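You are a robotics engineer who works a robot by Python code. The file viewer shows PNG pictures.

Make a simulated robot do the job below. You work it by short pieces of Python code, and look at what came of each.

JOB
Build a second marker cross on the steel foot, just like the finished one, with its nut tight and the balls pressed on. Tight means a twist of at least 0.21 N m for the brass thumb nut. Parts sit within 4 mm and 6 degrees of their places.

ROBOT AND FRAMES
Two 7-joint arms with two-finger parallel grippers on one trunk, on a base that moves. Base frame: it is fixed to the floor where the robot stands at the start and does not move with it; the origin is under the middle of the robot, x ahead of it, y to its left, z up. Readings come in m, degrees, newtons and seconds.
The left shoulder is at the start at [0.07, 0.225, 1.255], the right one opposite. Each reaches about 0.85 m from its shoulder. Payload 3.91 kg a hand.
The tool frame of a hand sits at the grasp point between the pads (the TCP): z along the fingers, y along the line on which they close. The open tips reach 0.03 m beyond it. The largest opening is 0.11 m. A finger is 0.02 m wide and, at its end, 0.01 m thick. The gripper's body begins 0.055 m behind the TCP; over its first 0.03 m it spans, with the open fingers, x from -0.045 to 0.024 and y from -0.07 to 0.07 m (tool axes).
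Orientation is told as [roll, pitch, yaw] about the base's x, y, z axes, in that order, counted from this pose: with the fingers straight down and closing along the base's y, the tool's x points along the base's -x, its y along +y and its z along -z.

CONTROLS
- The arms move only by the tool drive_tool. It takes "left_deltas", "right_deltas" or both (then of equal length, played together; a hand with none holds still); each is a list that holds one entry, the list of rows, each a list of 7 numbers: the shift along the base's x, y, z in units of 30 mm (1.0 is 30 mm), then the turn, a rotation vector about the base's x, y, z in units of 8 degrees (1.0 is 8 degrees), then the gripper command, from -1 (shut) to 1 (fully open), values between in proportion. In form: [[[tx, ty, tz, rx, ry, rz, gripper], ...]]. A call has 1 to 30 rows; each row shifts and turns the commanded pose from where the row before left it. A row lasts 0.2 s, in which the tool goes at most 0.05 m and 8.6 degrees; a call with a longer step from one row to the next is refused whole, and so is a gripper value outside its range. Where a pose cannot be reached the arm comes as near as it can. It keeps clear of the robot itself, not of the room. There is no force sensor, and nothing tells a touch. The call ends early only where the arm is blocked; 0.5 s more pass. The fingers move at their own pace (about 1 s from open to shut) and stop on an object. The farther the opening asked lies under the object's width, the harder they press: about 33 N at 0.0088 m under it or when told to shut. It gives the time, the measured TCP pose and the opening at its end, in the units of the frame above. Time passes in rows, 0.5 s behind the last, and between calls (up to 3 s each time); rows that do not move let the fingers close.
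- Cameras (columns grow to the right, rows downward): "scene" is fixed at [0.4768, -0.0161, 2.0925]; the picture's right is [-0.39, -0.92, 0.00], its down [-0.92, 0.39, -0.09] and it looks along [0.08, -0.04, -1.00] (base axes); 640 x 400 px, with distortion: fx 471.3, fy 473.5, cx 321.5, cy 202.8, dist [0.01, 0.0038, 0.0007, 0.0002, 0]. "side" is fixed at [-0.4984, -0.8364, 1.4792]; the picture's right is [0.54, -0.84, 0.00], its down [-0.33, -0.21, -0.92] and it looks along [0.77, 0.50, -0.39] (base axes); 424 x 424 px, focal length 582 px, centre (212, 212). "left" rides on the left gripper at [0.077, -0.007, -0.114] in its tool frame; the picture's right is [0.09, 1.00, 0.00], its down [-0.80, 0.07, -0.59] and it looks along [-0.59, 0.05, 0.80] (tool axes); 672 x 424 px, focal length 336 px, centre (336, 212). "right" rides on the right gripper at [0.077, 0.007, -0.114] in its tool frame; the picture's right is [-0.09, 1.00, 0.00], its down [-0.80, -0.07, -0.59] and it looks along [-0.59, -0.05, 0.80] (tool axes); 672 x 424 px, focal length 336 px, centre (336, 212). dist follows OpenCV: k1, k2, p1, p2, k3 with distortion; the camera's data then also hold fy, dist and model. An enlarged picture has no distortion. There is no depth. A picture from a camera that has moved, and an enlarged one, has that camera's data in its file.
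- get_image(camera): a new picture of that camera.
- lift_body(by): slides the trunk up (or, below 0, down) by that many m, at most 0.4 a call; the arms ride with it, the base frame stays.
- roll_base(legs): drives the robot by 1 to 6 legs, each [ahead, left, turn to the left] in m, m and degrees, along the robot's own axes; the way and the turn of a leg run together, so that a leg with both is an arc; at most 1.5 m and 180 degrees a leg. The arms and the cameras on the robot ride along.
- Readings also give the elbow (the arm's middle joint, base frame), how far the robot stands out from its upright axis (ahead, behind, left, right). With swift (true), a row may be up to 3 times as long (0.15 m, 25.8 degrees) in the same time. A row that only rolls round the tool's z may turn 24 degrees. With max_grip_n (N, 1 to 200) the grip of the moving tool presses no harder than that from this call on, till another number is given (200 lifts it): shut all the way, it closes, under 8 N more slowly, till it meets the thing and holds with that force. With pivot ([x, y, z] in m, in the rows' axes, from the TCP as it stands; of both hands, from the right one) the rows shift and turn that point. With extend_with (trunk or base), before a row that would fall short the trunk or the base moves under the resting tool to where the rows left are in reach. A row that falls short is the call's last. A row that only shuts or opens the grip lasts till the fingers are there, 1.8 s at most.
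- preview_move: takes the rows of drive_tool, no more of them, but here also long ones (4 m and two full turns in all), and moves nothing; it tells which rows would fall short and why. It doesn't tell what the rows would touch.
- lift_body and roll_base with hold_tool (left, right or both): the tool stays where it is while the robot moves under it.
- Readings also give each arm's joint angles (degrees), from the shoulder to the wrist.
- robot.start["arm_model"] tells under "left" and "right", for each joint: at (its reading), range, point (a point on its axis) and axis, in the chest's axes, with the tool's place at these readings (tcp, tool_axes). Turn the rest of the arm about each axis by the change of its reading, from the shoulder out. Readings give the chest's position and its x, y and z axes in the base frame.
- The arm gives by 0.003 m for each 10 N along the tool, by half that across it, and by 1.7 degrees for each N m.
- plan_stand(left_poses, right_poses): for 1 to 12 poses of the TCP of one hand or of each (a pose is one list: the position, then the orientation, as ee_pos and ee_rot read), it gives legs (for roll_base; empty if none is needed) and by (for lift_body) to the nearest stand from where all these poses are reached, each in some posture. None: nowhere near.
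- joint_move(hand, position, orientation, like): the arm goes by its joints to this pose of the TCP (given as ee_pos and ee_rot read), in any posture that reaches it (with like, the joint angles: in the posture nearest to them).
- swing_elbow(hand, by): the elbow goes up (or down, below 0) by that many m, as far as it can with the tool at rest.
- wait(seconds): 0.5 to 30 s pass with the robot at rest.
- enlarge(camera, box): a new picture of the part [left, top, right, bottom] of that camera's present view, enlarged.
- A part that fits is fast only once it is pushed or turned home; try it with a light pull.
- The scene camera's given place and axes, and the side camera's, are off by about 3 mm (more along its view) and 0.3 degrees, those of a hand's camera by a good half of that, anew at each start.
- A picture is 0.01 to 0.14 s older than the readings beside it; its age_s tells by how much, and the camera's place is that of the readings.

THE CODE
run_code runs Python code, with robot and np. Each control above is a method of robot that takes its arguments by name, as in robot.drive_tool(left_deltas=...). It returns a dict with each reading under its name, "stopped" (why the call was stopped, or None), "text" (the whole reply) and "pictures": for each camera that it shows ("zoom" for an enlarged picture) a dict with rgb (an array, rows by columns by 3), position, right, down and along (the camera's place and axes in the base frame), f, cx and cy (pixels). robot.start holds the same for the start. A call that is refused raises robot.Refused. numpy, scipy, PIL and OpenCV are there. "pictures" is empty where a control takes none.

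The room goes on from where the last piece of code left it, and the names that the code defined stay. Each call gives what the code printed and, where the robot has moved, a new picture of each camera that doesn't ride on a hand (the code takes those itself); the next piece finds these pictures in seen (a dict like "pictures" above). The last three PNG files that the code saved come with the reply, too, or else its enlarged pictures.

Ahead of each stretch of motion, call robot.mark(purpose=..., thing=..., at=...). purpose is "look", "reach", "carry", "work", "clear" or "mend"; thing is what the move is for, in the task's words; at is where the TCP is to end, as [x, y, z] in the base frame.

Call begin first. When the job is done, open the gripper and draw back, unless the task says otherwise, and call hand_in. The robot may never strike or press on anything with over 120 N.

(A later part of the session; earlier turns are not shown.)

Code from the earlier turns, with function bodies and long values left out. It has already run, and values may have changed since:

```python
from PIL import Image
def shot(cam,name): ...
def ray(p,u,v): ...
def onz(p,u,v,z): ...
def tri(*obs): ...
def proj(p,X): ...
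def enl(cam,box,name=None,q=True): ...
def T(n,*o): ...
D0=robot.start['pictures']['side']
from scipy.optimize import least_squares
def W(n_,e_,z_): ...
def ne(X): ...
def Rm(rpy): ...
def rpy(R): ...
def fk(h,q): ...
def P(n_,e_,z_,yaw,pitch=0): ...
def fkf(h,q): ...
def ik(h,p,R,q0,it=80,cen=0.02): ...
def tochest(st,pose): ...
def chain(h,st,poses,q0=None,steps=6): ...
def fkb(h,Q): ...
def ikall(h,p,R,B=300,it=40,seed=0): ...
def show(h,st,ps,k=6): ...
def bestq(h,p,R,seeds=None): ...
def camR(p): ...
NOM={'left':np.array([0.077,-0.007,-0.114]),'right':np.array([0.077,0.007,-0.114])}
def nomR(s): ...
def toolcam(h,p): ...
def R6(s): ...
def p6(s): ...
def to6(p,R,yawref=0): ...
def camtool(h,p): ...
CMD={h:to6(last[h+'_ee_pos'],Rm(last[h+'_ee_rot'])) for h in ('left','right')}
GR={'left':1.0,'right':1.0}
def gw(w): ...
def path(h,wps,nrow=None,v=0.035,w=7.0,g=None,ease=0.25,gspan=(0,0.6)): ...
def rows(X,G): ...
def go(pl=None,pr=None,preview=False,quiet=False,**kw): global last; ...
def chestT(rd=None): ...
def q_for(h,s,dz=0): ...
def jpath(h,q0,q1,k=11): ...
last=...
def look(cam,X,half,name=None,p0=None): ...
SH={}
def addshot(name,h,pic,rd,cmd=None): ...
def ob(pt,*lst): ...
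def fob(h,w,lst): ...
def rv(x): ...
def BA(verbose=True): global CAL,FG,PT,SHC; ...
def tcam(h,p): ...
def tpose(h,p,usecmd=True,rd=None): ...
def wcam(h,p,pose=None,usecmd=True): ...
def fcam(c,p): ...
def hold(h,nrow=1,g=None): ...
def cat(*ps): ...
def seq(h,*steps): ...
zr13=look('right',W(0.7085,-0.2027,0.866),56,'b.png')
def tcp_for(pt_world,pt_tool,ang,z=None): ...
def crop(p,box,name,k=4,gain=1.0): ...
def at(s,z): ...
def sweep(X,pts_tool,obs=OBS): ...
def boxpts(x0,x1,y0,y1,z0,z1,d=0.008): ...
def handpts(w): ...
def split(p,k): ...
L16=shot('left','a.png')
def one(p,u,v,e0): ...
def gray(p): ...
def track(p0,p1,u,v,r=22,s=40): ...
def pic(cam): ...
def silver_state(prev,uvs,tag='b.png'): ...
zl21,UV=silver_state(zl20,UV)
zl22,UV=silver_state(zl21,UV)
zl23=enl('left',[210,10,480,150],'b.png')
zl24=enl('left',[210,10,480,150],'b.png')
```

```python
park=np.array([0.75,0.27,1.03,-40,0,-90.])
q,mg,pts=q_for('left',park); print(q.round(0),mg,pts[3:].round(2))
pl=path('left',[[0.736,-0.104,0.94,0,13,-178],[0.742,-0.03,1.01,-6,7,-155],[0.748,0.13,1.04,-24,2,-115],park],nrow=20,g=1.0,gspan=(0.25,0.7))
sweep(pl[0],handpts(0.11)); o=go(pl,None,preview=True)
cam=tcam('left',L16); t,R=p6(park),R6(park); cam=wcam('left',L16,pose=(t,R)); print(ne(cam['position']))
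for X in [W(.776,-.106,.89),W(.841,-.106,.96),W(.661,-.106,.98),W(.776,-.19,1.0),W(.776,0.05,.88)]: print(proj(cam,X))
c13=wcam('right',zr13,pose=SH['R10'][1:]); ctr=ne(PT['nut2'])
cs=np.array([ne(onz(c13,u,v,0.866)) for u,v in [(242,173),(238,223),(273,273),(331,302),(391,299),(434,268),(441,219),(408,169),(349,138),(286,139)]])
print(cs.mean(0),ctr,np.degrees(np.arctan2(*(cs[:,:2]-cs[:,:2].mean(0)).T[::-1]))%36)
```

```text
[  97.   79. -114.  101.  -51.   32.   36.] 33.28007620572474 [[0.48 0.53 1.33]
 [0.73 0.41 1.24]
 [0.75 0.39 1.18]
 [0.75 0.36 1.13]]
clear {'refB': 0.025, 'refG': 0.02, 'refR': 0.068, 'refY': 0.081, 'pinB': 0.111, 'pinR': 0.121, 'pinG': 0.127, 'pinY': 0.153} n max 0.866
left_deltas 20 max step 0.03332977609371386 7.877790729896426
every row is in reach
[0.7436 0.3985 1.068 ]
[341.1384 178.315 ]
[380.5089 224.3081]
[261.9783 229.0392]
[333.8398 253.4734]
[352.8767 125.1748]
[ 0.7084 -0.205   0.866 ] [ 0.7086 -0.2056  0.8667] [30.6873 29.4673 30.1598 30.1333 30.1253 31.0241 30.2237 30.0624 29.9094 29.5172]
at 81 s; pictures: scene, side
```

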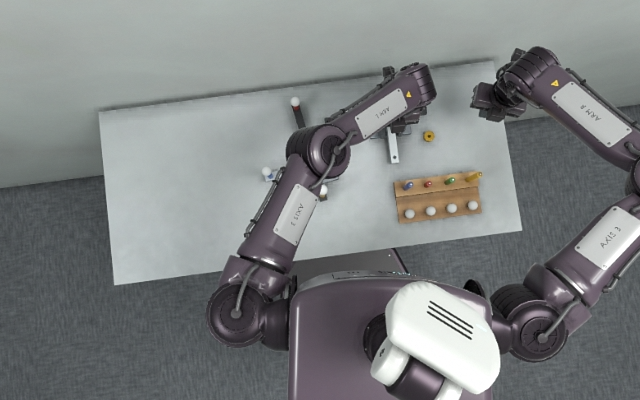

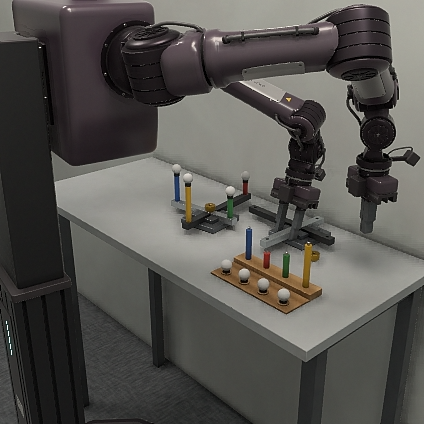

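```python
park=np.array([0.75,0.27,1.04,-44,0,-90.])
pl=path('left',[[0.736,-0.104,0.94,0,13,-178],[0.742,-0.035,1.02,-6,7,-155],[0.748,0.13,1.055,-26,2,-115],park],nrow=21,g=1.0,gspan=(0.25,0.7))
sweep(pl[0],handpts(0.11))
robot.mark(purpose='clear',thing='silver bar',at=list(p6(park)))
go(pl,None); rdP=last; LP_=shot('left','a.png')
zd13=enl('side',[334,110,424,200],'b.png'); zs8=enl('scene',[200,60,360,160],'c.png')
```

```text
clear {'refB': 0.034, 'refG': 0.031, 'refR': 0.084, 'refY': 0.082, 'pinB': 0.111, 'pinR': 0.121, 'pinG': 0.127, 'pinY': 0.153} n max 0.866
left t 86.1 cmd [  0.75   0.27   1.04 -44.    -0.   -90.  ] read-cmd mm [-0.4  0.4  1.8] deg [ 0.    0.17 -0.07] w 0.1101 q [81.1, 81.4, -96.3, 100.8, -52.4, 34.2, 33.9]
at 86 s; pictures: scene, side, a.png, b.png, c.png
```

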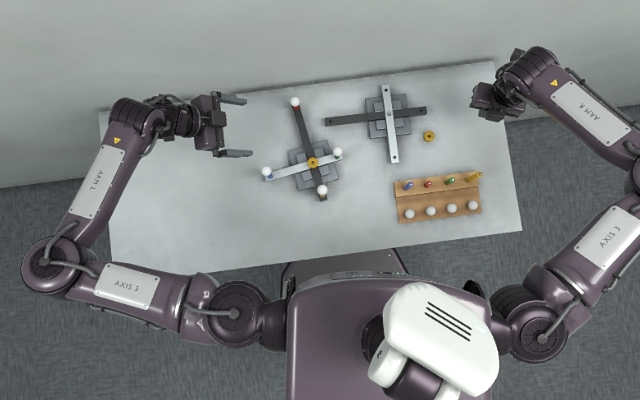

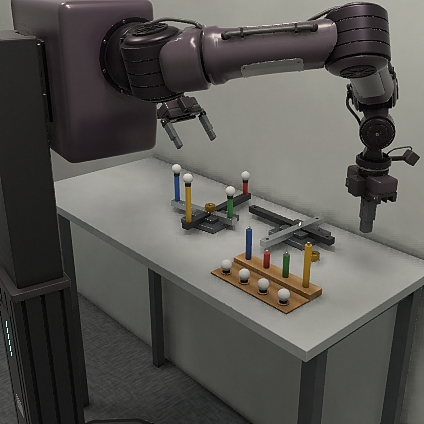

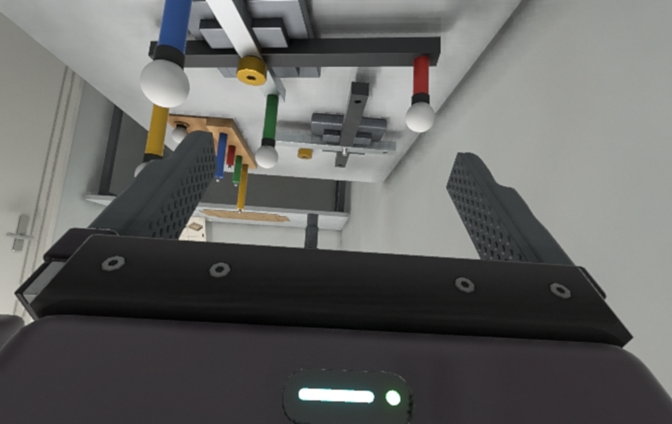

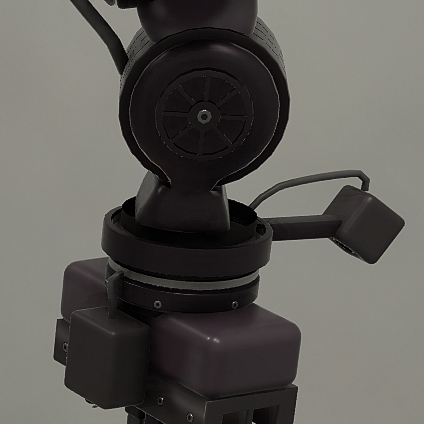

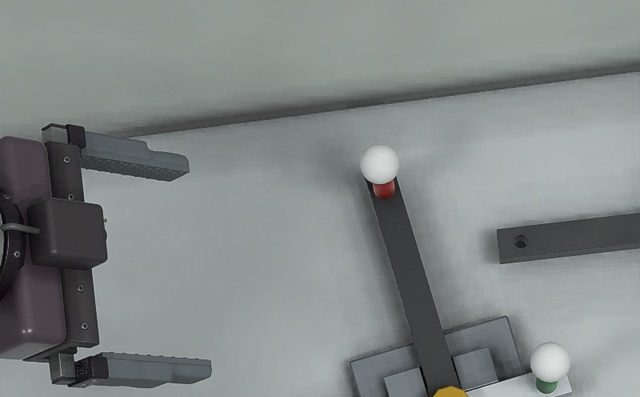

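```python
t,R=tpose('right',pic('right')); sd=fcam('side',zd13)
print('optical centre px',proj(sd,t+R@(NOM['right']+CAL['right'][:3])))
for uv in [(405,222),(372,264),(347,185),(368,177)]:
    o,d=ray(sd,*uv); o=R.T@(o-t); d=R.T@d
    print(uv,[(o+d*(y-o[1])/d[1]).round(4) for y in (-0.006,0.007,0.02)])
zl25=enl('left',[270,70,410,190],'a.png',False); zl26=enl('left',[310,160,422,231],'b.png',False)
wc=wcam('left',zl25); print(ne(wc['position']))
```

```text
optical centre px [345.2961 249.3111]
(405, 222) [array([ 0.1213, -0.006 , -0.117 ]), array([ 0.1097,  0.007 , -0.1222]), array([ 0.098 ,  0.02  , -0.1274])]
(372, 264) [array([ 0.1062, -0.006 , -0.0992]), array([ 0.0948,  0.007 , -0.1047]), array([ 0.0833,  0.02  , -0.1101])]
(347, 185) [array([ 0.0865, -0.006 , -0.1379]), array([ 0.0753,  0.007 , -0.1428]), array([ 0.0642,  0.02  , -0.1477])]
(368, 177) [array([ 0.0974, -0.006 , -0.1403]), array([ 0.086 ,  0.007 , -0.1452]), array([ 0.0747,  0.02  , -0.1501])]
a.png (424, 672, 3) 1186.7 321.9 501.7
b.png (424, 672, 3) 2005.7 156.8 310.5
[0.7436 0.4011 1.0691]
at 86 s; pictures: a.png, b.png
```

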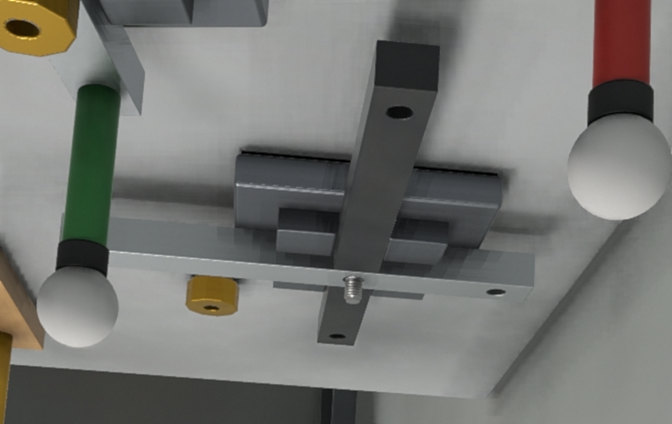

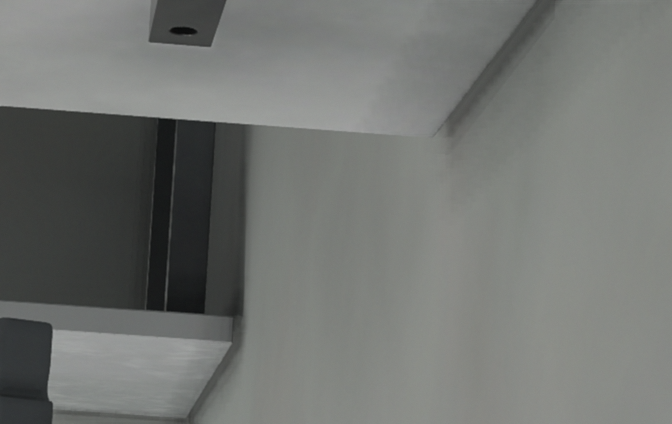

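```python
def handpts(w):
    return np.vstack([boxpts(-0.045,0.024,-0.07,0.07,-0.11,-0.055,0.012),boxpts(0.04,0.1,-0.02,0.02,-0.145,-0.1,0.015),boxpts(-0.01,0.01,w/2,w/2+0.016,-0.055,0.03),boxpts(-0.01,0.01,-w/2-0.016,-w/2,-0.055,0.03)])
pr=path('right',[[0.72,-0.25,0.965,0,0,225],[0.7085,-0.2053,0.912,0,0,282.1]],nrow=18,ease=0.15,g=gw(0.042))
sweep(pr[0],handpts(0.045))
robot.mark(purpose='mend',thing='brass thumb nut',at=list(W(0.7085,-0.2053,0.882)))
go(None,pr); R21=shot('right','a.png'); pose=tpose('right',R21); print(to6(*pose,282))
zr21=enl('right',[278,110,390,181],'b.png')
```

```text
clear {'refB': 0.32, 'refG': 0.149, 'refR': 0.263, 'refY': 0.21, 'pinB': 0.082, 'pinR': 0.071, 'pinG': 0.062, 'pinY': 0.057} n max 0.831
right t 90.0 cmd [  0.7085  -0.2053   0.912    0.       0.     282.1   ] read-cmd mm [ 0.4  0.1 -0.6] deg [-0.2   0.47 -0.3 ] w 0.0418 q [96.2, 30.2, -129.2, 92.4, -54.0, 3.9, -139.0]
[  0.7085  -0.2057   0.9121  -0.1463   0.2567 281.9044]
at 90 s; pictures: scene, side, a.png, b.png
```

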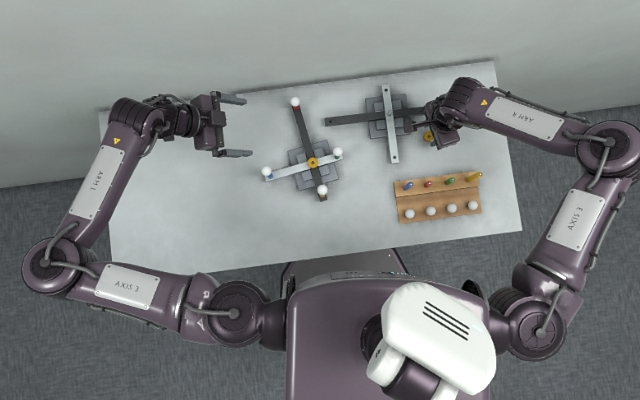

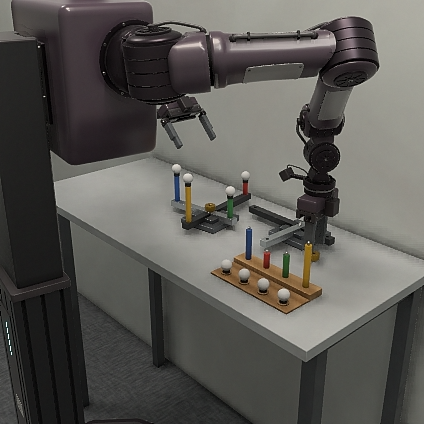

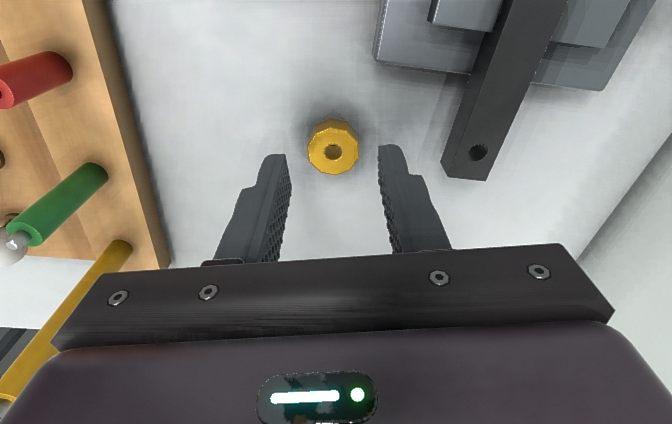

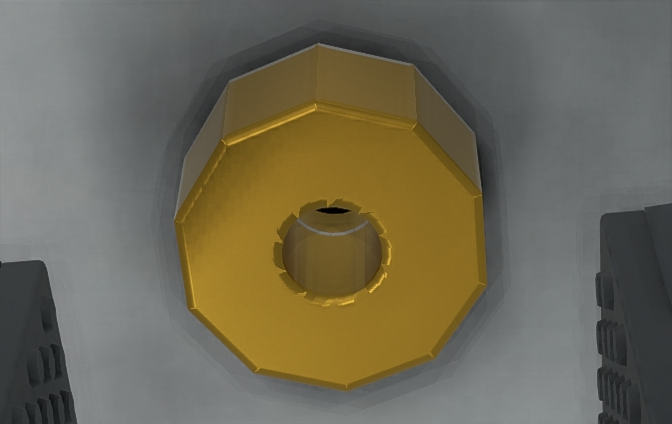

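```python
tc=tcam('right',zr21); zt_=pose[0][2]-0.8662
cs=np.array([onz(tc,u,v,zt_) for u,v in [(174,220),(189,310),(256,372),(346,390),(435,357),(487,284),(482,194),(416,123),(316,103),(223,141)]]); nt=cs.mean(0); print(nt,np.linalg.norm(cs-nt,axis=1).mean(),np.degrees(np.arctan2(*(cs-nt)[:,:2].T[::-1]))%36)
dw=ne(pose[1]@np.r_[nt[:2],0]); tg=CMD['right']+[dw[0],dw[1],0,0,0,0]; tg[2]=0.8815; print(tg)
pr=seq('right',lambda:path('right',[tg],nrow=4),lambda:hold('right',1),lambda:hold('right',1,-1))
go(None,pr); zr22=enl('right',[278,130,390,215],'a.png'); print(to6(*tpose('right',zr22),282))
go(None,seq('right',lambda:path('right',[at(tg,0.8915)],nrow=3),lambda:hold('right',3))); zr23=enl('right',[278,130,390,215],'b.png')
```

```text
[-0.0001 -0.      0.0459] 0.013886880859786057 [35.9829 35.5396 35.5799  0.2075 35.4091 35.6862 35.8529 35.6905 35.6495 35.5613]
[  0.7085  -0.2054   0.8815   0.       0.     282.1   ]
right t 92.3 cmd [  0.7085  -0.2054   0.8815   0.       0.     282.1   ] read-cmd mm [-0.5  0.2  0.6] deg [-0.   0.   0.2] w 0.0267 q [92.3, 28.8, -130.1, 89.1, -50.9, 2.5, -140.5]
[  0.708   -0.2054   0.8823  -0.0267  -0.0045 282.1688]
right t 93.6 cmd [  0.7085  -0.2054   0.8915   0.       0.     282.1   ] read-cmd mm [ 0.5 -1.3  1. ] deg [ 0.02 -0.1   0.2 ] w 0.0267 q [93.6, 29.4, -129.8, 90.2, -51.9, 2.9, -140.2]
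at 94 s; pictures: scene, side, a.png, b.png
```

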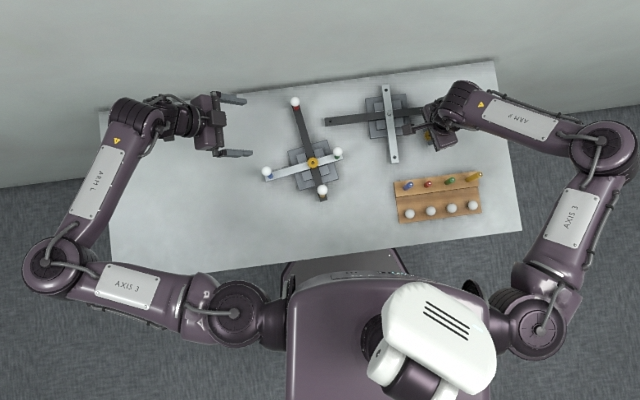

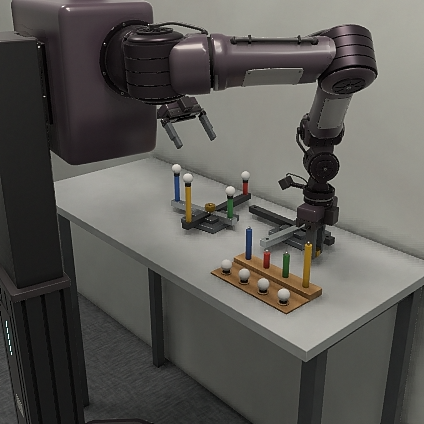

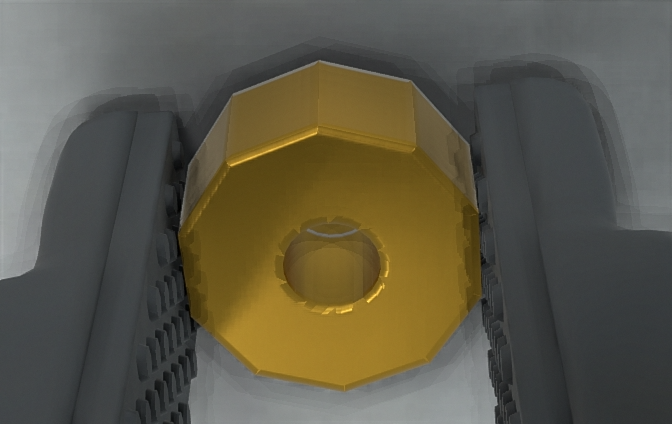

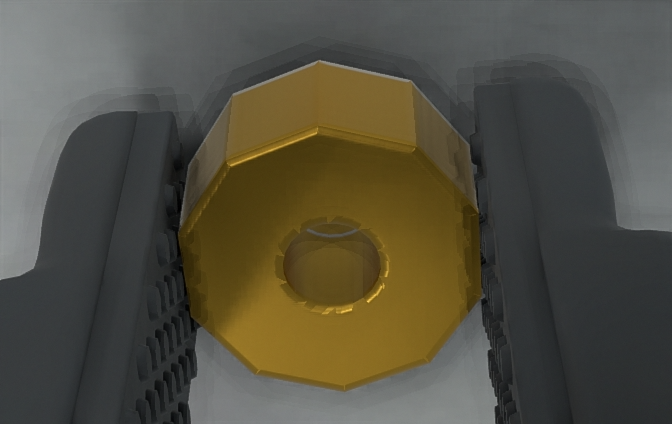

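```python
tc=tcam('right',zr23)
cs=np.array([onz(tc,u,v,0.0163) for u,v in [(180,229),(199,322),(258,375),(345,391),(428,363),(480,296),(477,213),(416,148),(319,128),(228,162)]]); NT=cs.mean(0); print(NT,np.linalg.norm(cs-NT,axis=1).round(4),onz(tc,332,265,0.016))
tg=tcp_for(W(0.7765,-0.1056,0.8912),np.r_[NT[:2],0.0323],[0,0,303],0.9275); print(tg)
robot.mark(purpose='carry',thing='brass thumb nut',at=list(p6(tg)))
pr=path('right',[[0.715,-0.195,0.928,0,0,286],[0.755,-0.137,0.938,0,0,297],tg],nrow=10,ease=0.3); go(None,pr,preview=True)
go(None,pr); R24=shot('right','a.png'); pose=tpose('right',R24); print(to6(*pose,300))
zr24=enl('right',[220,80,450,225],'b.png')
def views(X,name,hl=20,hs=12):
    a_=look('left',X,hl,p0=wcam('left',pic('left'))); b_=look('side',X,hs,p0=fcam('side',D0))
    Image.fromarray(np.hstack([a_['rgb'],b_['rgb']])).save(name); return wcam('left',a_),fcam('side',b_)
vl,vs=views(W(0.7765,-0.1056,0.893),'c.png',28,14)
```

```text
[-0.0009 -0.      0.0163] [0.0142 0.0138 0.014  0.014  0.0139 0.0138 0.0139 0.014  0.0139 0.014 ] [-0.0006 -0.0001  0.016 ]
[  0.776   -0.1048   0.9275   0.       0.     303.    ]
right_deltas 10 max step 0.024766227233639054 3.5316898015524214
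every row is in reach
right t 96.0 cmd [  0.776   -0.1048   0.9275   0.       0.     303.    ] read-cmd mm [-0.   1.  -1.1] deg [-0.22 -0.02 -0.3 ] w 0.0267 q [95.1, 9.4, -127.3, 74.8, -55.7, 13.5, -153.4]
[  0.7755  -0.1044   0.9275  -0.1601  -0.0275 302.7935]
at 96 s; pictures: scene, side, a.png, b.png, c.png
```

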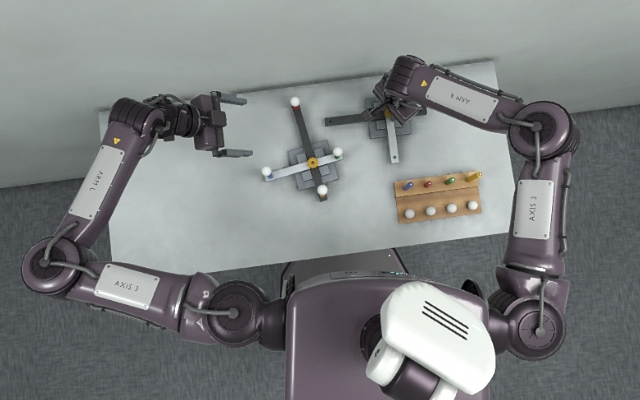

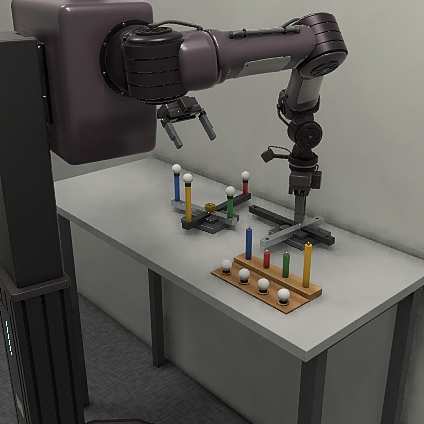

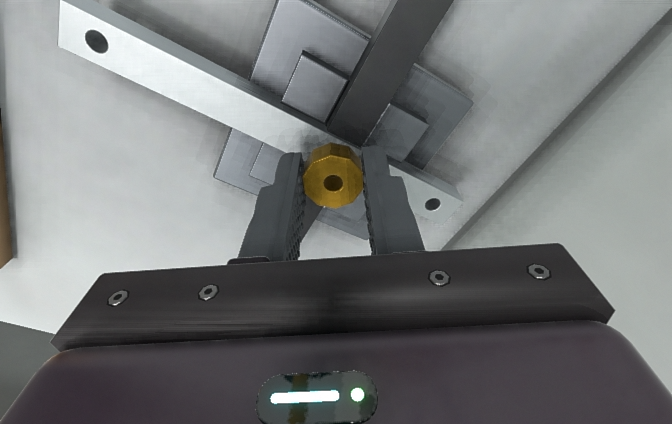

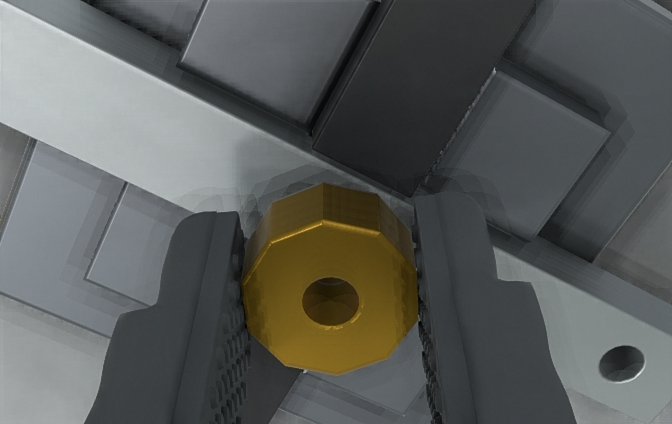

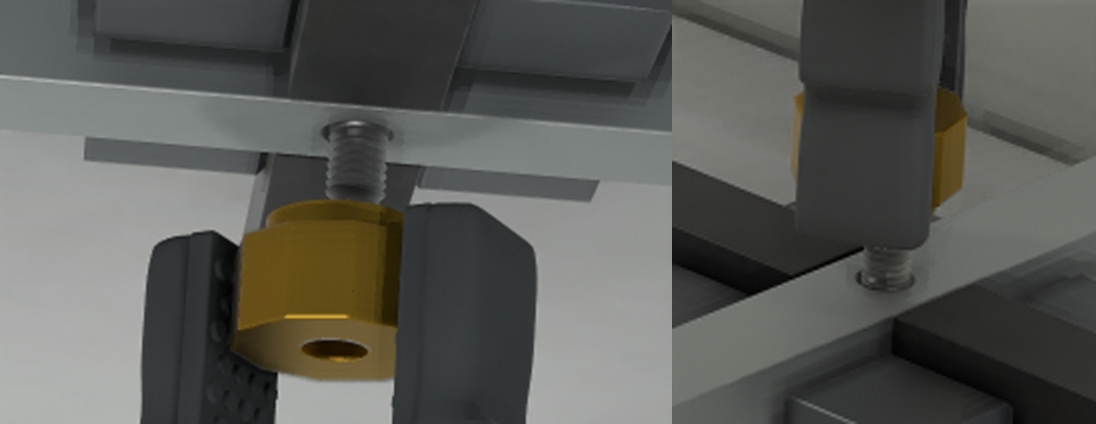

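```python
def hline(p,u,v,z):
    # ray's ground track: returns unit normal m (in n,e) and offset c with m.x=c
    o,d=ray(p,u,v); o,d=ne(o),ne(d); m=np.array([-d[1],d[0]]);m/=np.linalg.norm(m); return m,m@o[:2]
def xy2(*obs):
    A=np.array([hline(p,u,v,0)[0] for p,u,v in obs]); b=np.array([hline(p,u,v,0)[1] for p,u,v in obs]); return np.linalg.lstsq(A,b,rcond=None)[0]
s2=xy2((vl,356,180),(vs,215.5,262)); n2=xy2((vl,335,350),(vs,206,150)); print('stud',s2,'nut',n2,'diff mm',(s2-n2)*1000)
print('z',ne(one(vl,335,350,n2[1])),ne(one(vl,357,131,s2[1])))
wc=wcam('right',R24,pose=pose)
hb,hg=ne(onz(wc,96.5,41.5,0.8815)),ne(onz(wc,433,204.3,0.8815)); print(hb,hg,np.linalg.norm(hb-hg),hb+(hg-hb)*115/180)
wz=wcam('right',zr24,pose=pose)
for uv,z in [((85,279),.876),((178,65),.876),((612,131),.876),((494,68),.876),((311,149),.8815),((413,196),.8815),((621,363),.8815)]: print(ne(onz(wz,*uv,z)))
print('nut',ne(pose[0]+pose[1]@np.r_[NT[:2],0.0323]))
```

```text
stud [ 0.7781 -0.1049] nut [ 0.7766 -0.1027] diff mm [ 1.5438 -2.1285]
z [ 0.7766 -0.1027  0.9125] [ 0.7779 -0.1049  0.8817]
[ 0.6616 -0.1055  0.8815] [ 0.8422 -0.1073  0.8815] 0.1806437700584798 [ 0.777  -0.1067  0.8815]
[ 0.7413 -0.142   0.876 ]
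[ 0.7415 -0.0951  0.876 ]
[ 0.8133 -0.0705  0.876 ]
[ 0.7889 -0.0708  0.876 ]
[ 0.7671 -0.0959  0.8815]
[ 0.787  -0.0954  0.8815]
[ 0.8419 -0.1074  0.8815]
nut [ 0.776  -0.1053  0.8952]
at 96 s; pictures: none, as the robot has not moved
```

```python
go(None,path('right',[CMD['right']+[0.0014,-0.0014,-0.0025,0,0,0]],nrow=3))
R25=shot('right','a.png'); pose=tpose('right',R25); print(to6(*pose,300))
zr25=enl('right',[220,80,450,225],'b.png'); vl,vs=views(W(0.7765,-0.1056,0.893),'c.png',28,14)
wz=wcam('right',zr25,pose=pose); Pq=[]
for uv,z in [((85,279),.876),((178,65),.876),((612,131),.876),((494,68),.876),((311,149),.8815),((621,363),.8815)]:
    u,v,c_=track(zr24,zr25,*uv); print(round(u,1),round(v,1),round(c_,2),ne(onz(wz,u,v,z)))
print('nut',ne(pose[0]+pose[1]@np.r_[NT[:2],0.0323]))
```

```text
right t 96.8 cmd [  0.7774  -0.1062   0.925    0.       0.     303.    ] read-cmd mm [0.4 0.5 1.2] deg [-0.14  0.03 -0.4 ] w 0.0267 q [94.8, 9.2, -127.5, 73.9, -55.4, 13.8, -153.8]
[  0.7774  -0.106    0.9258  -0.1209  -0.031  302.7142]
71.5 273.6 0.97 [ 0.7404 -0.1425  0.876 ]
164.0 54.8 1.0 [ 0.7407 -0.0955  0.876 ]
606.5 121.7 0.99 [ 0.8127 -0.0709  0.876 ]
485.9 57.6 0.98 [ 0.7882 -0.0712  0.876 ]
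299.0 140.1 0.99 [ 0.7662 -0.0963  0.8815]
616.3 358.7 0.99 [ 0.8413 -0.1079  0.8815]
nut [ 0.7779 -0.1069  0.8935]
at 97 s; pictures: scene, side, a.png, b.png, c.png
```

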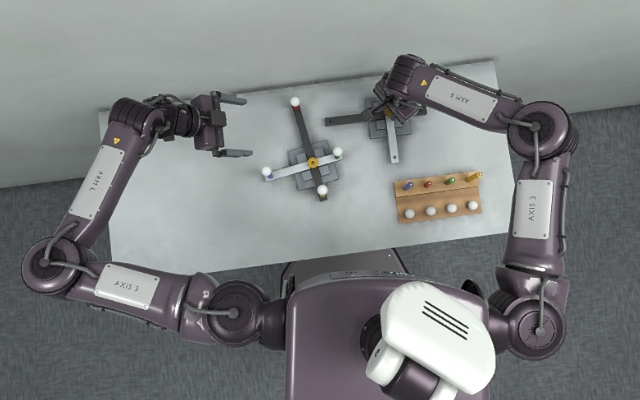

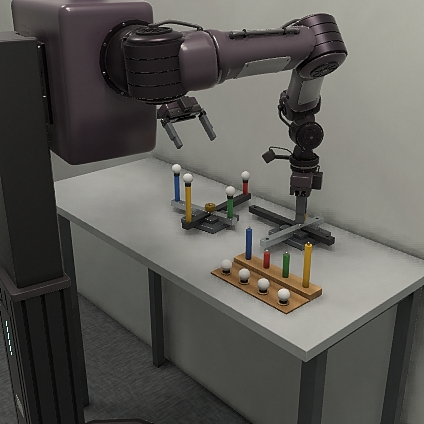

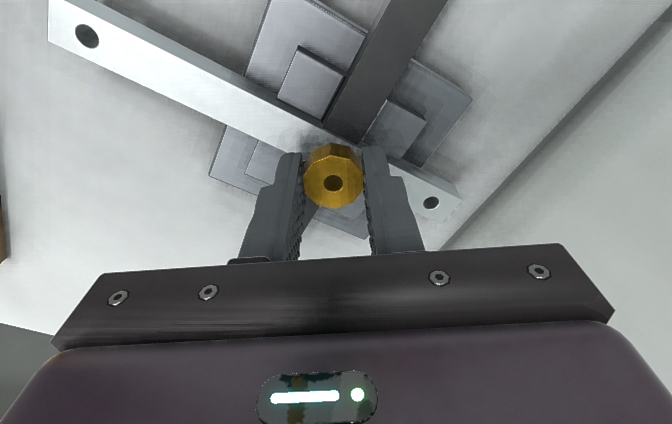

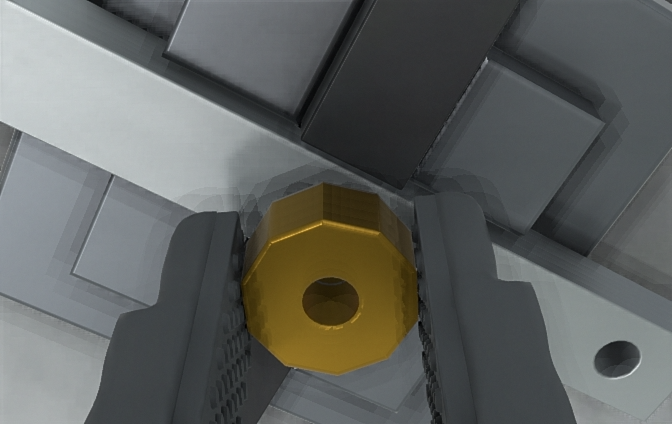

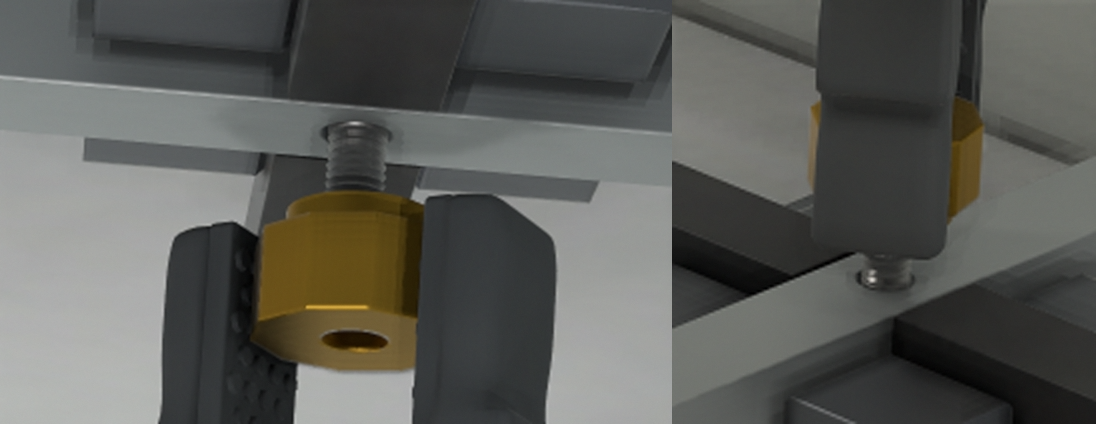

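```python
zr26=enl('right',[220,80,450,225]); print([np.round(track(zr25,zr26,*uv),2) for uv in [(71.5,273.6),(164,54.8),(606.5,121.7)]])
s2=xy2((vl,355.5,175),(vs,215,268)); n2=xy2((vl,355,341),(vs,223.5,160)); print('stud',s2,'nut',n2,'diff mm',(s2-n2)*1000)
print('z',ne(one(vl,355,341,n2[1])))
```

```text
[array([ 71.51, 273.59,   1.  ]), array([164. ,  54.8,   1. ]), array([606.52, 121.69,   1.  ])]
stud [ 0.7781 -0.1049] nut [ 0.7793 -0.1043] diff mm [-1.2026 -0.6032]
z [ 0.7793 -0.1043  0.9105]
at 97 s; pictures: 238_zoom.png
```

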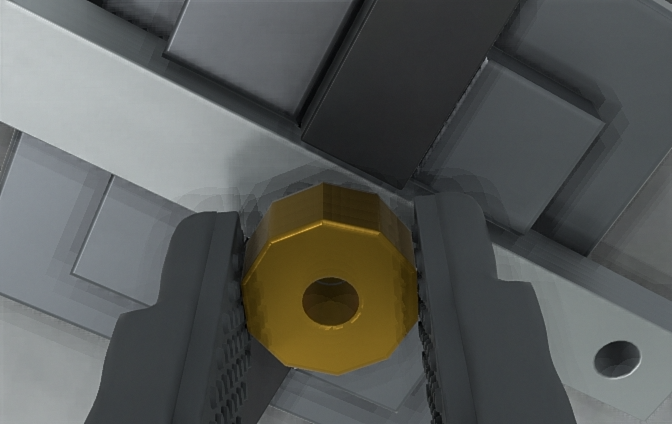

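```python
FE=[((71.5,273.6),.876),((164,54.8),.876),((606.5,121.7),.876),((485.9,57.6),.876)]
def nut_state(name='c.png'):
    p=enl('right',[220,80,450,225]); pose=tpose('right',p); wz=wcam('right',p,pose=pose)
    Q=np.array([ne(onz(wz,*track(zr25,p,*uv)[:2],z)) for uv,z in FE])
    st_=Q[[0,2]].mean(0); nu=ne(pose[0]+pose[1]@np.r_[NT[:2],0.0323]); print('right cam: stud',st_,'nut',nu,'diff',((st_-nu)[:2]*1000).round(2), 'nut px',np.round(track(zr25,p,331,302,r=40),1))
    return p
go(None,seq('right',lambda:path('right',[CMD['right']+[-0.00125,-0.0001,-0.001,0,0,0]],nrow=2),lambda:hold('right',1)))
zr27=nut_state(); vl0,vs0=vl,vs; vl,vs=views(W(0.7765,-0.1056,0.893),'c.png',28,14)
```

```text
right t 97.7 cmd [  0.7762  -0.1063   0.924    0.       0.     303.    ] read-cmd mm [-0.4  1.4  0.2] deg [-0.14  0.03 -0.4 ] w 0.0267 q [94.7, 9.3, -127.5, 74.2, -55.3, 13.5, -153.7]
right cam: stud [ 0.7762 -0.1059  0.876 ] nut [ 0.7763 -0.1063  0.8922] diff [-0.08  0.4 ] nut px [331. 302.   1.]
at 98 s; pictures: scene, side, c.png
```

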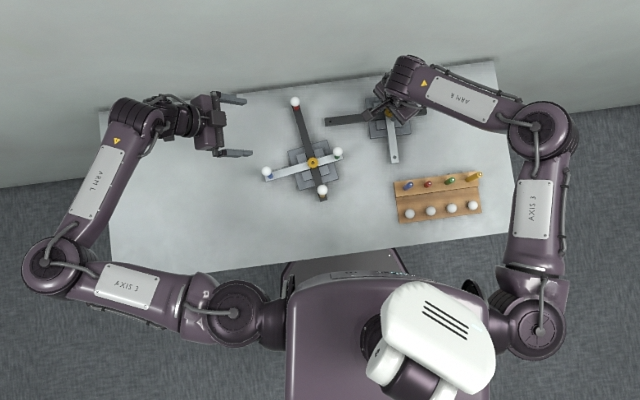

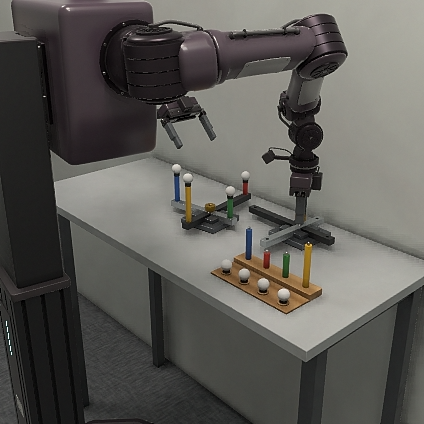

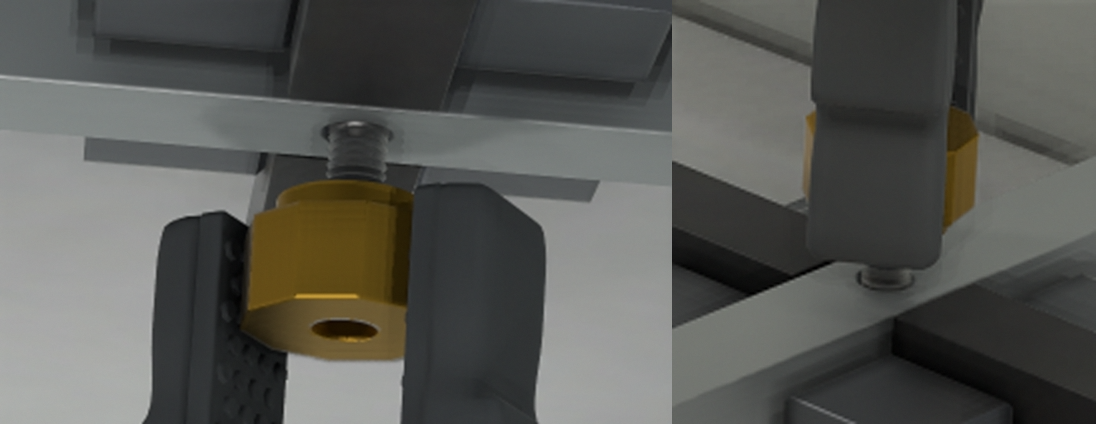

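```python
s2=xy2((vl,356.5,170),(vs,215,272)); n2=xy2((vl,345,329),(vs,219,170)); print('diff mm',(s2-n2)*1000,'z',ne(one(vl,345,329,-0.1049)))
vl0=vl
robot.mark(purpose='work',thing='brass thumb nut',at=list(p6(at(CMD['right'],0.915))))
go(None,seq('right',lambda:path('right',[CMD['right']+[0,0,-0.004,0,0,0]],nrow=4),lambda:hold('right',1)))
zr28=nut_state(); vl,vs=views(W(0.7765,-0.1056,0.893),'c.png',28,14)
u,v,c_=track(vl0,vl,345,329,r=36); print(u,v,c_,ne(one(vl,u,v,-0.1049)))
```

```text
diff mm [ 0.2669 -0.2629] z [ 0.7779 -0.1049  0.9088]
right t 98.8 cmd [  0.7762  -0.1063   0.92     0.       0.     303.    ] read-cmd mm [-0.9  0.7  0.5] deg [-0.08 -0.05 -0.4 ] w 0.0267 q [94.4, 9.2, -127.6, 73.9, -55.1, 13.4, -153.7]
right cam: stud [ 0.7763 -0.1059  0.876 ] nut [ 0.7762 -0.1067  0.8887] diff [0.06 0.73] nut px [331. 302.   1.]
346.07447405159473 308.4561707675457 0.8110226392745972 [ 0.7779 -0.1049  0.906 ]
at 99 s; pictures: scene, side, c.png
```

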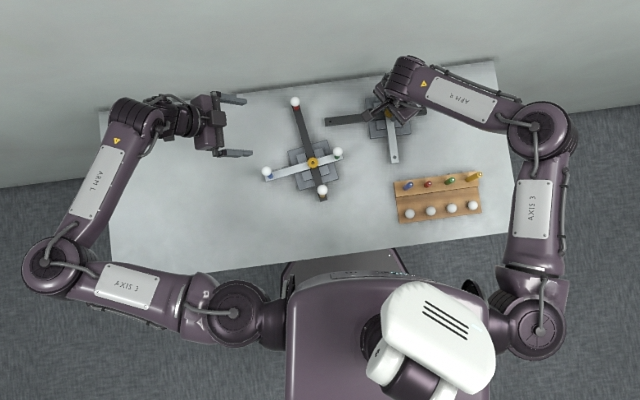

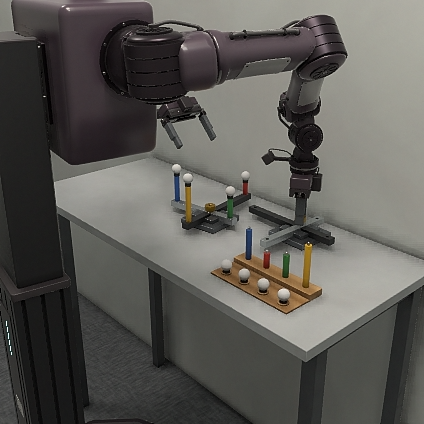

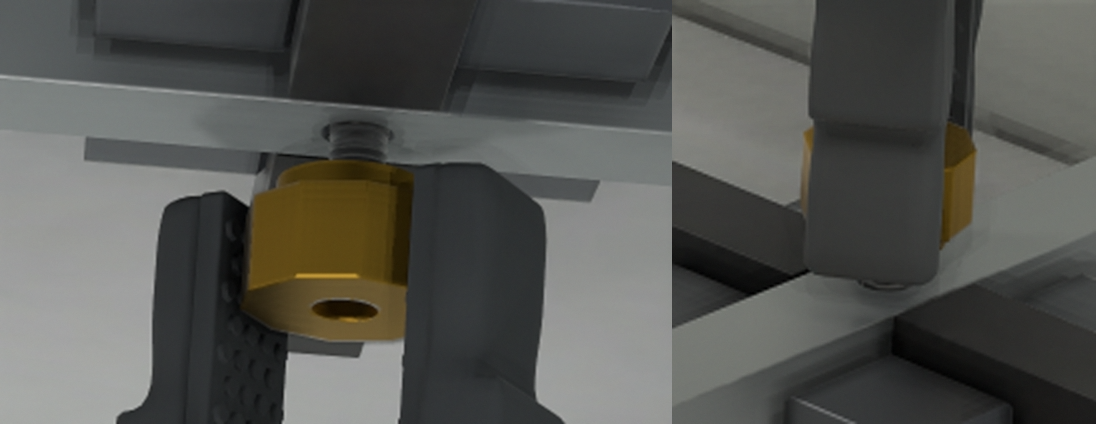

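```python
AX=p6(CMD['right'])+R6(CMD['right'])@np.r_[NT[:2],0]   # commanded axis of the nut
def screw(dyaw,dz,step=8.4,off=None):
    off=np.r_[NT[:2],0] if off is None else off
    c0=CMD['right']; k=int(np.ceil(abs(dyaw)/step))+1
    vel=np.ones(k); vel[0]=vel[-1]=0.5; u=np.r_[0,np.cumsum(vel)/vel.sum()]
    ax=p6(c0)+R6(c0)@off
    X=np.array([tcp_for(ax,off,[0,0,c0[5]+dyaw*x],c0[2]+dz*x) for x in u]); return X,np.full(k,GR['right'])
pr=screw(-180,-0.0008); go(None,pr,preview=True)
go(None,pr); R29=shot('right','a.png'); zr29=enl('right',[220,80,450,225],'b.png'); print(to6(*tpose('right',R29,False),120), track(zr25,zr29,331,302,r=40))
vl,vs=views(W(0.7765,-0.1056,0.893),'c.png',28,14)
u,v,c_=track(vl0,vl,345,329,r=36); print(u,v,c_,ne(one(vl,u,v,-0.1049)))
```

```text
right_deltas 23 max step 0.00013908154221278204 8.181818181818231
every row is in reach
right t 103.8 cmd [  0.7771  -0.1079   0.9192   0.       0.     123.    ] read-cmd mm [-0.2  1.   1.6] deg [ 0.11  0.19 -0.1 ] w 0.0253 q [76.1, 15.8, -95.1, 66.8, -76.3, -8.7, 8.9]
[  0.7768  -0.1071   0.9215   0.1538   0.1908 122.8553] (np.float64(332.00661431020126), np.float64(310.35043317079544), 0.8934263586997986)
347.858571395278 310.1736396551132 0.75859534740448 [ 0.7782 -0.1049  0.9068]
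at 104 s; pictures: scene, side, a.png, b.png, c.png
```

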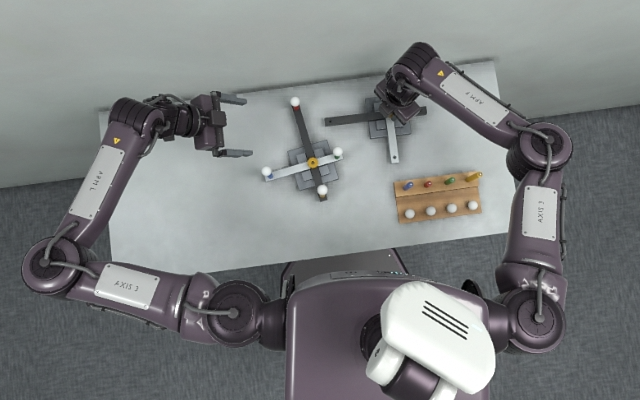

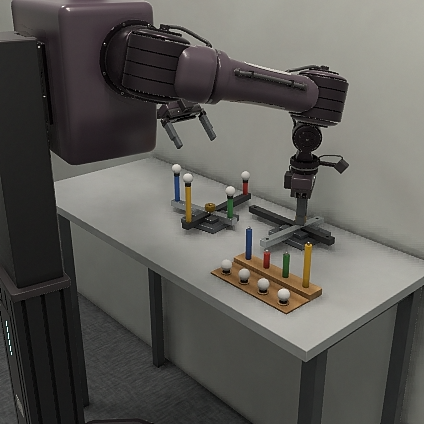

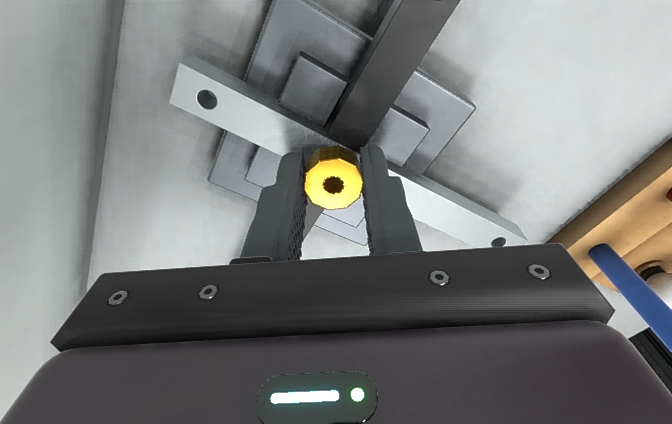

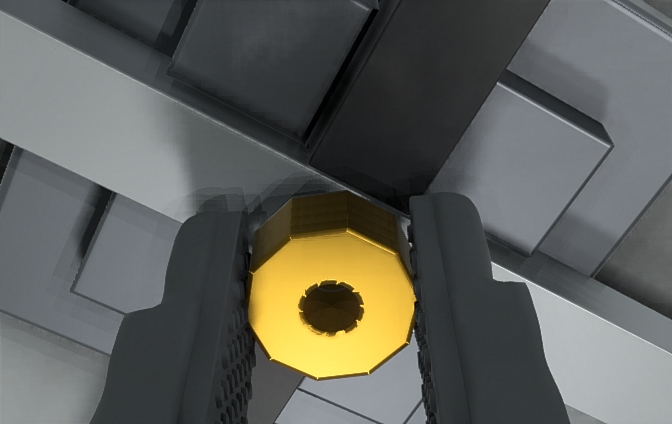

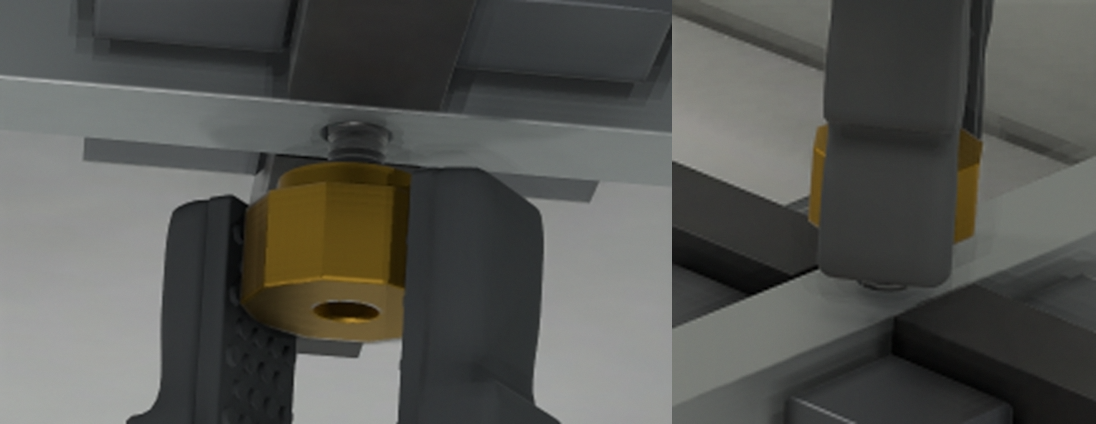

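```python
zr30=enl('right',[278,130,390,215],'a.png'); print(last['text'])
vl2=look('left',W(0.7765,-0.1056,0.893),16,p0=wcam('left',pic('left'))); Image.fromarray(vl2['rgb']).save('b.png')
zs9=enl('scene',[360,85,420,145],'c.png')
```

```text
time_s: 103.8
left_ee_pos: [0.7954, 0.0564, 1.0419]
left_ee_rot: [0.0, -44.2, -105.8]
left_gripper_width: 0.1101
left_joint angles: [81.7, 81.6, -96.0, 101.3, -53.0, 34.2, 34.2]
left_elbow: [0.5929, 0.3902, 1.3224]
right_ee_pos: [0.7185, -0.3144, 0.9208]
right_ee_rot: [0.1, -0.2, 107.1]
right_gripper_width: 0.0253
right_joint angles: [76.1, 15.8, -95.1, 66.8, -76.3, -8.7, 8.9]
right_elbow: [0.4646, -0.4354, 1.2552]
right joints allow a turn about the tool's z of: [170.0, -210.0]
trunk travel left (down, up): [-0.824, 0.116]
robot x, y, heading: [0.2595, -0.0288, -24.6]
stands out: [0.604, 0.265, 0.583, 0.357]
chest position: [0.2678, -0.0295, 1.329]
chest axes: [[0.9097, -0.4154, -0.0044], [0.4153, 0.9097, -0.0017], [0.0047, -0.0003, 1.0]]
at 104 s; pictures: a.png, b.png, c.png
```

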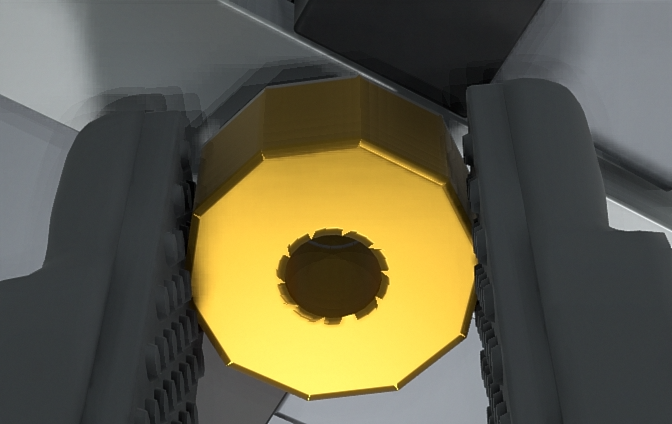

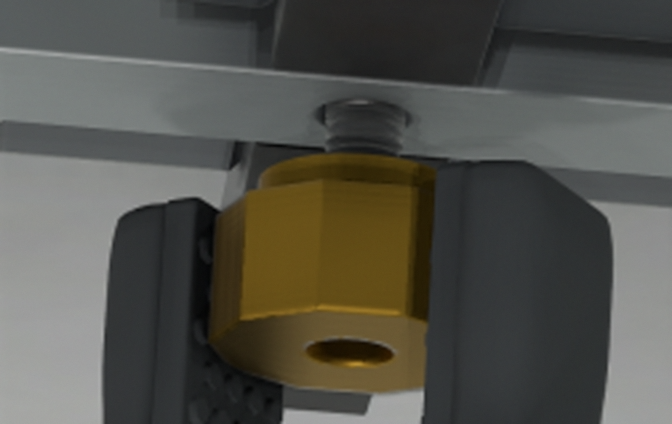

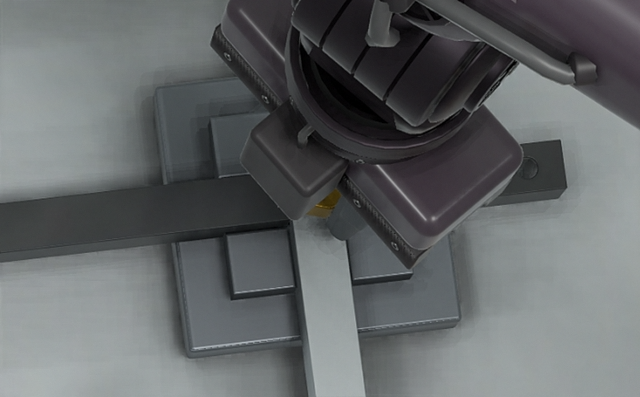

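```python
def fitpoly(p,uvs,k=10,r=0.01395):
    uvs=np.array(uvs,float)
    def f(x):
        a=x[5]+np.arange(k)*2*np.pi/k*sgn; Pl=np.c_[r*np.cos(a),r*np.sin(a),np.zeros(k)]@rv([x[3],x[4],0]).T+x[:3]
        return np.concatenate([proj(p,q) for q in Pl])-uvs.ravel()
    c0=np.array([onz(p,u,v,0.016) for u,v in uvs]); m=c0.mean(0); sgn=np.sign(np.cross(c0[0]-m,c0[1]-m)[2])
    s=least_squares(f,np.r_[m,0,0,np.arctan2(*(c0[0]-m)[1::-1])],x_scale=[1e-3]*3+[.02]*3)
    return s.x[:3],np.degrees(s.x[3:5]).round(1),round(np.degrees(s.x[5])%36,1),np.abs(s.fun).max().round(1)
print(fitpoly(tcam('right',zr23),[(180,229),(199,322),(258,375),(345,391),(428,363),(480,296),(477,213),(416,150),(319,130),(228,164)]))
print(fitpoly(tcam('right',zr30),[(263,155),(361,141),(444,182),(477,257),(465,336),(398,390),(309,400),(228,365),(189,295),(194,216)]))
pose=tpose('right',zr29,False); wz=wcam('right',zr29,pose=pose)
Q=np.array([ne(onz(wz,*uv,0.876)) for uv in [(71,291),(613,147)]]); print(Q,Q.mean(0),'nut',ne(onz(wz,331.5,307,0.9062)))
wl=wcam('left',vl2); print(ne(one(wl,349,352,-0.1049)),ne(one(wl,364,116,-0.1049)))
wl=wcam('left',zl25); print('stud top/base',ne(one(wl,352,301,-0.1049)),ne(one(wl,353,279,-0.1049)))
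```

```text
(array([-0.0017, -0.0001,  0.0174]), array([ 0., -1.]), np.float64(0.4), np.float64(7.3))
(array([-0.0041, -0.0003,  0.0196]), array([ 0.4, -2.6]), np.float64(14.8), np.float64(4.7))
[[ 0.8124 -0.0697  0.876 ]
 [ 0.7397 -0.1401  0.876 ]] [ 0.776  -0.1049  0.876 ] nut [ 0.7761 -0.106   0.9062]
[ 0.778  -0.1049  0.907 ] [ 0.7781 -0.1049  0.8827]
stud top/base [ 0.7781 -0.1049  0.8922] [ 0.778  -0.1049  0.8819]
at 104 s; pictures: none, as the robot has not moved
```

```python
NT=np.array([-0.0008,0,0.0157])
pr=screw(-72,-0.001); pr[0][1:,1]+=np.minimum(1,np.arange(1,len(pr[0]))/3)*0.0006
go(None,pr); zr31=enl('right',[278,130,390,215],'a.png'); print(to6(*tpose('right',zr31,False),50),last['trunk travel left (down, up)'])
vl,vs=views(W(0.7765,-0.1056,0.893),'c.png',28,14)
u,v,c_=track(vl0,vl,345,329,r=30); print(u,v,c_,ne(one(vl,u,v,-0.1049)))
```

```text
right t 106.0 cmd [ 0.7762 -0.1072  0.9182  0.      0.     51.    ] read-cmd mm [-0.8  0.8  0.8] deg [-0.09  0.2   0.1 ] w 0.0253 q [75.2, 15.4, -94.2, 66.1, -76.8, -9.8, 80.2]
[ 0.7758 -0.1063  0.919  -0.1423  0.1898 51.1131] [-0.824, 0.116]
347.8987912237644 291.3602021932602 0.9380093216896057 [ 0.7779 -0.1049  0.9043]
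at 106 s; pictures: scene, side, a.png, c.png
```

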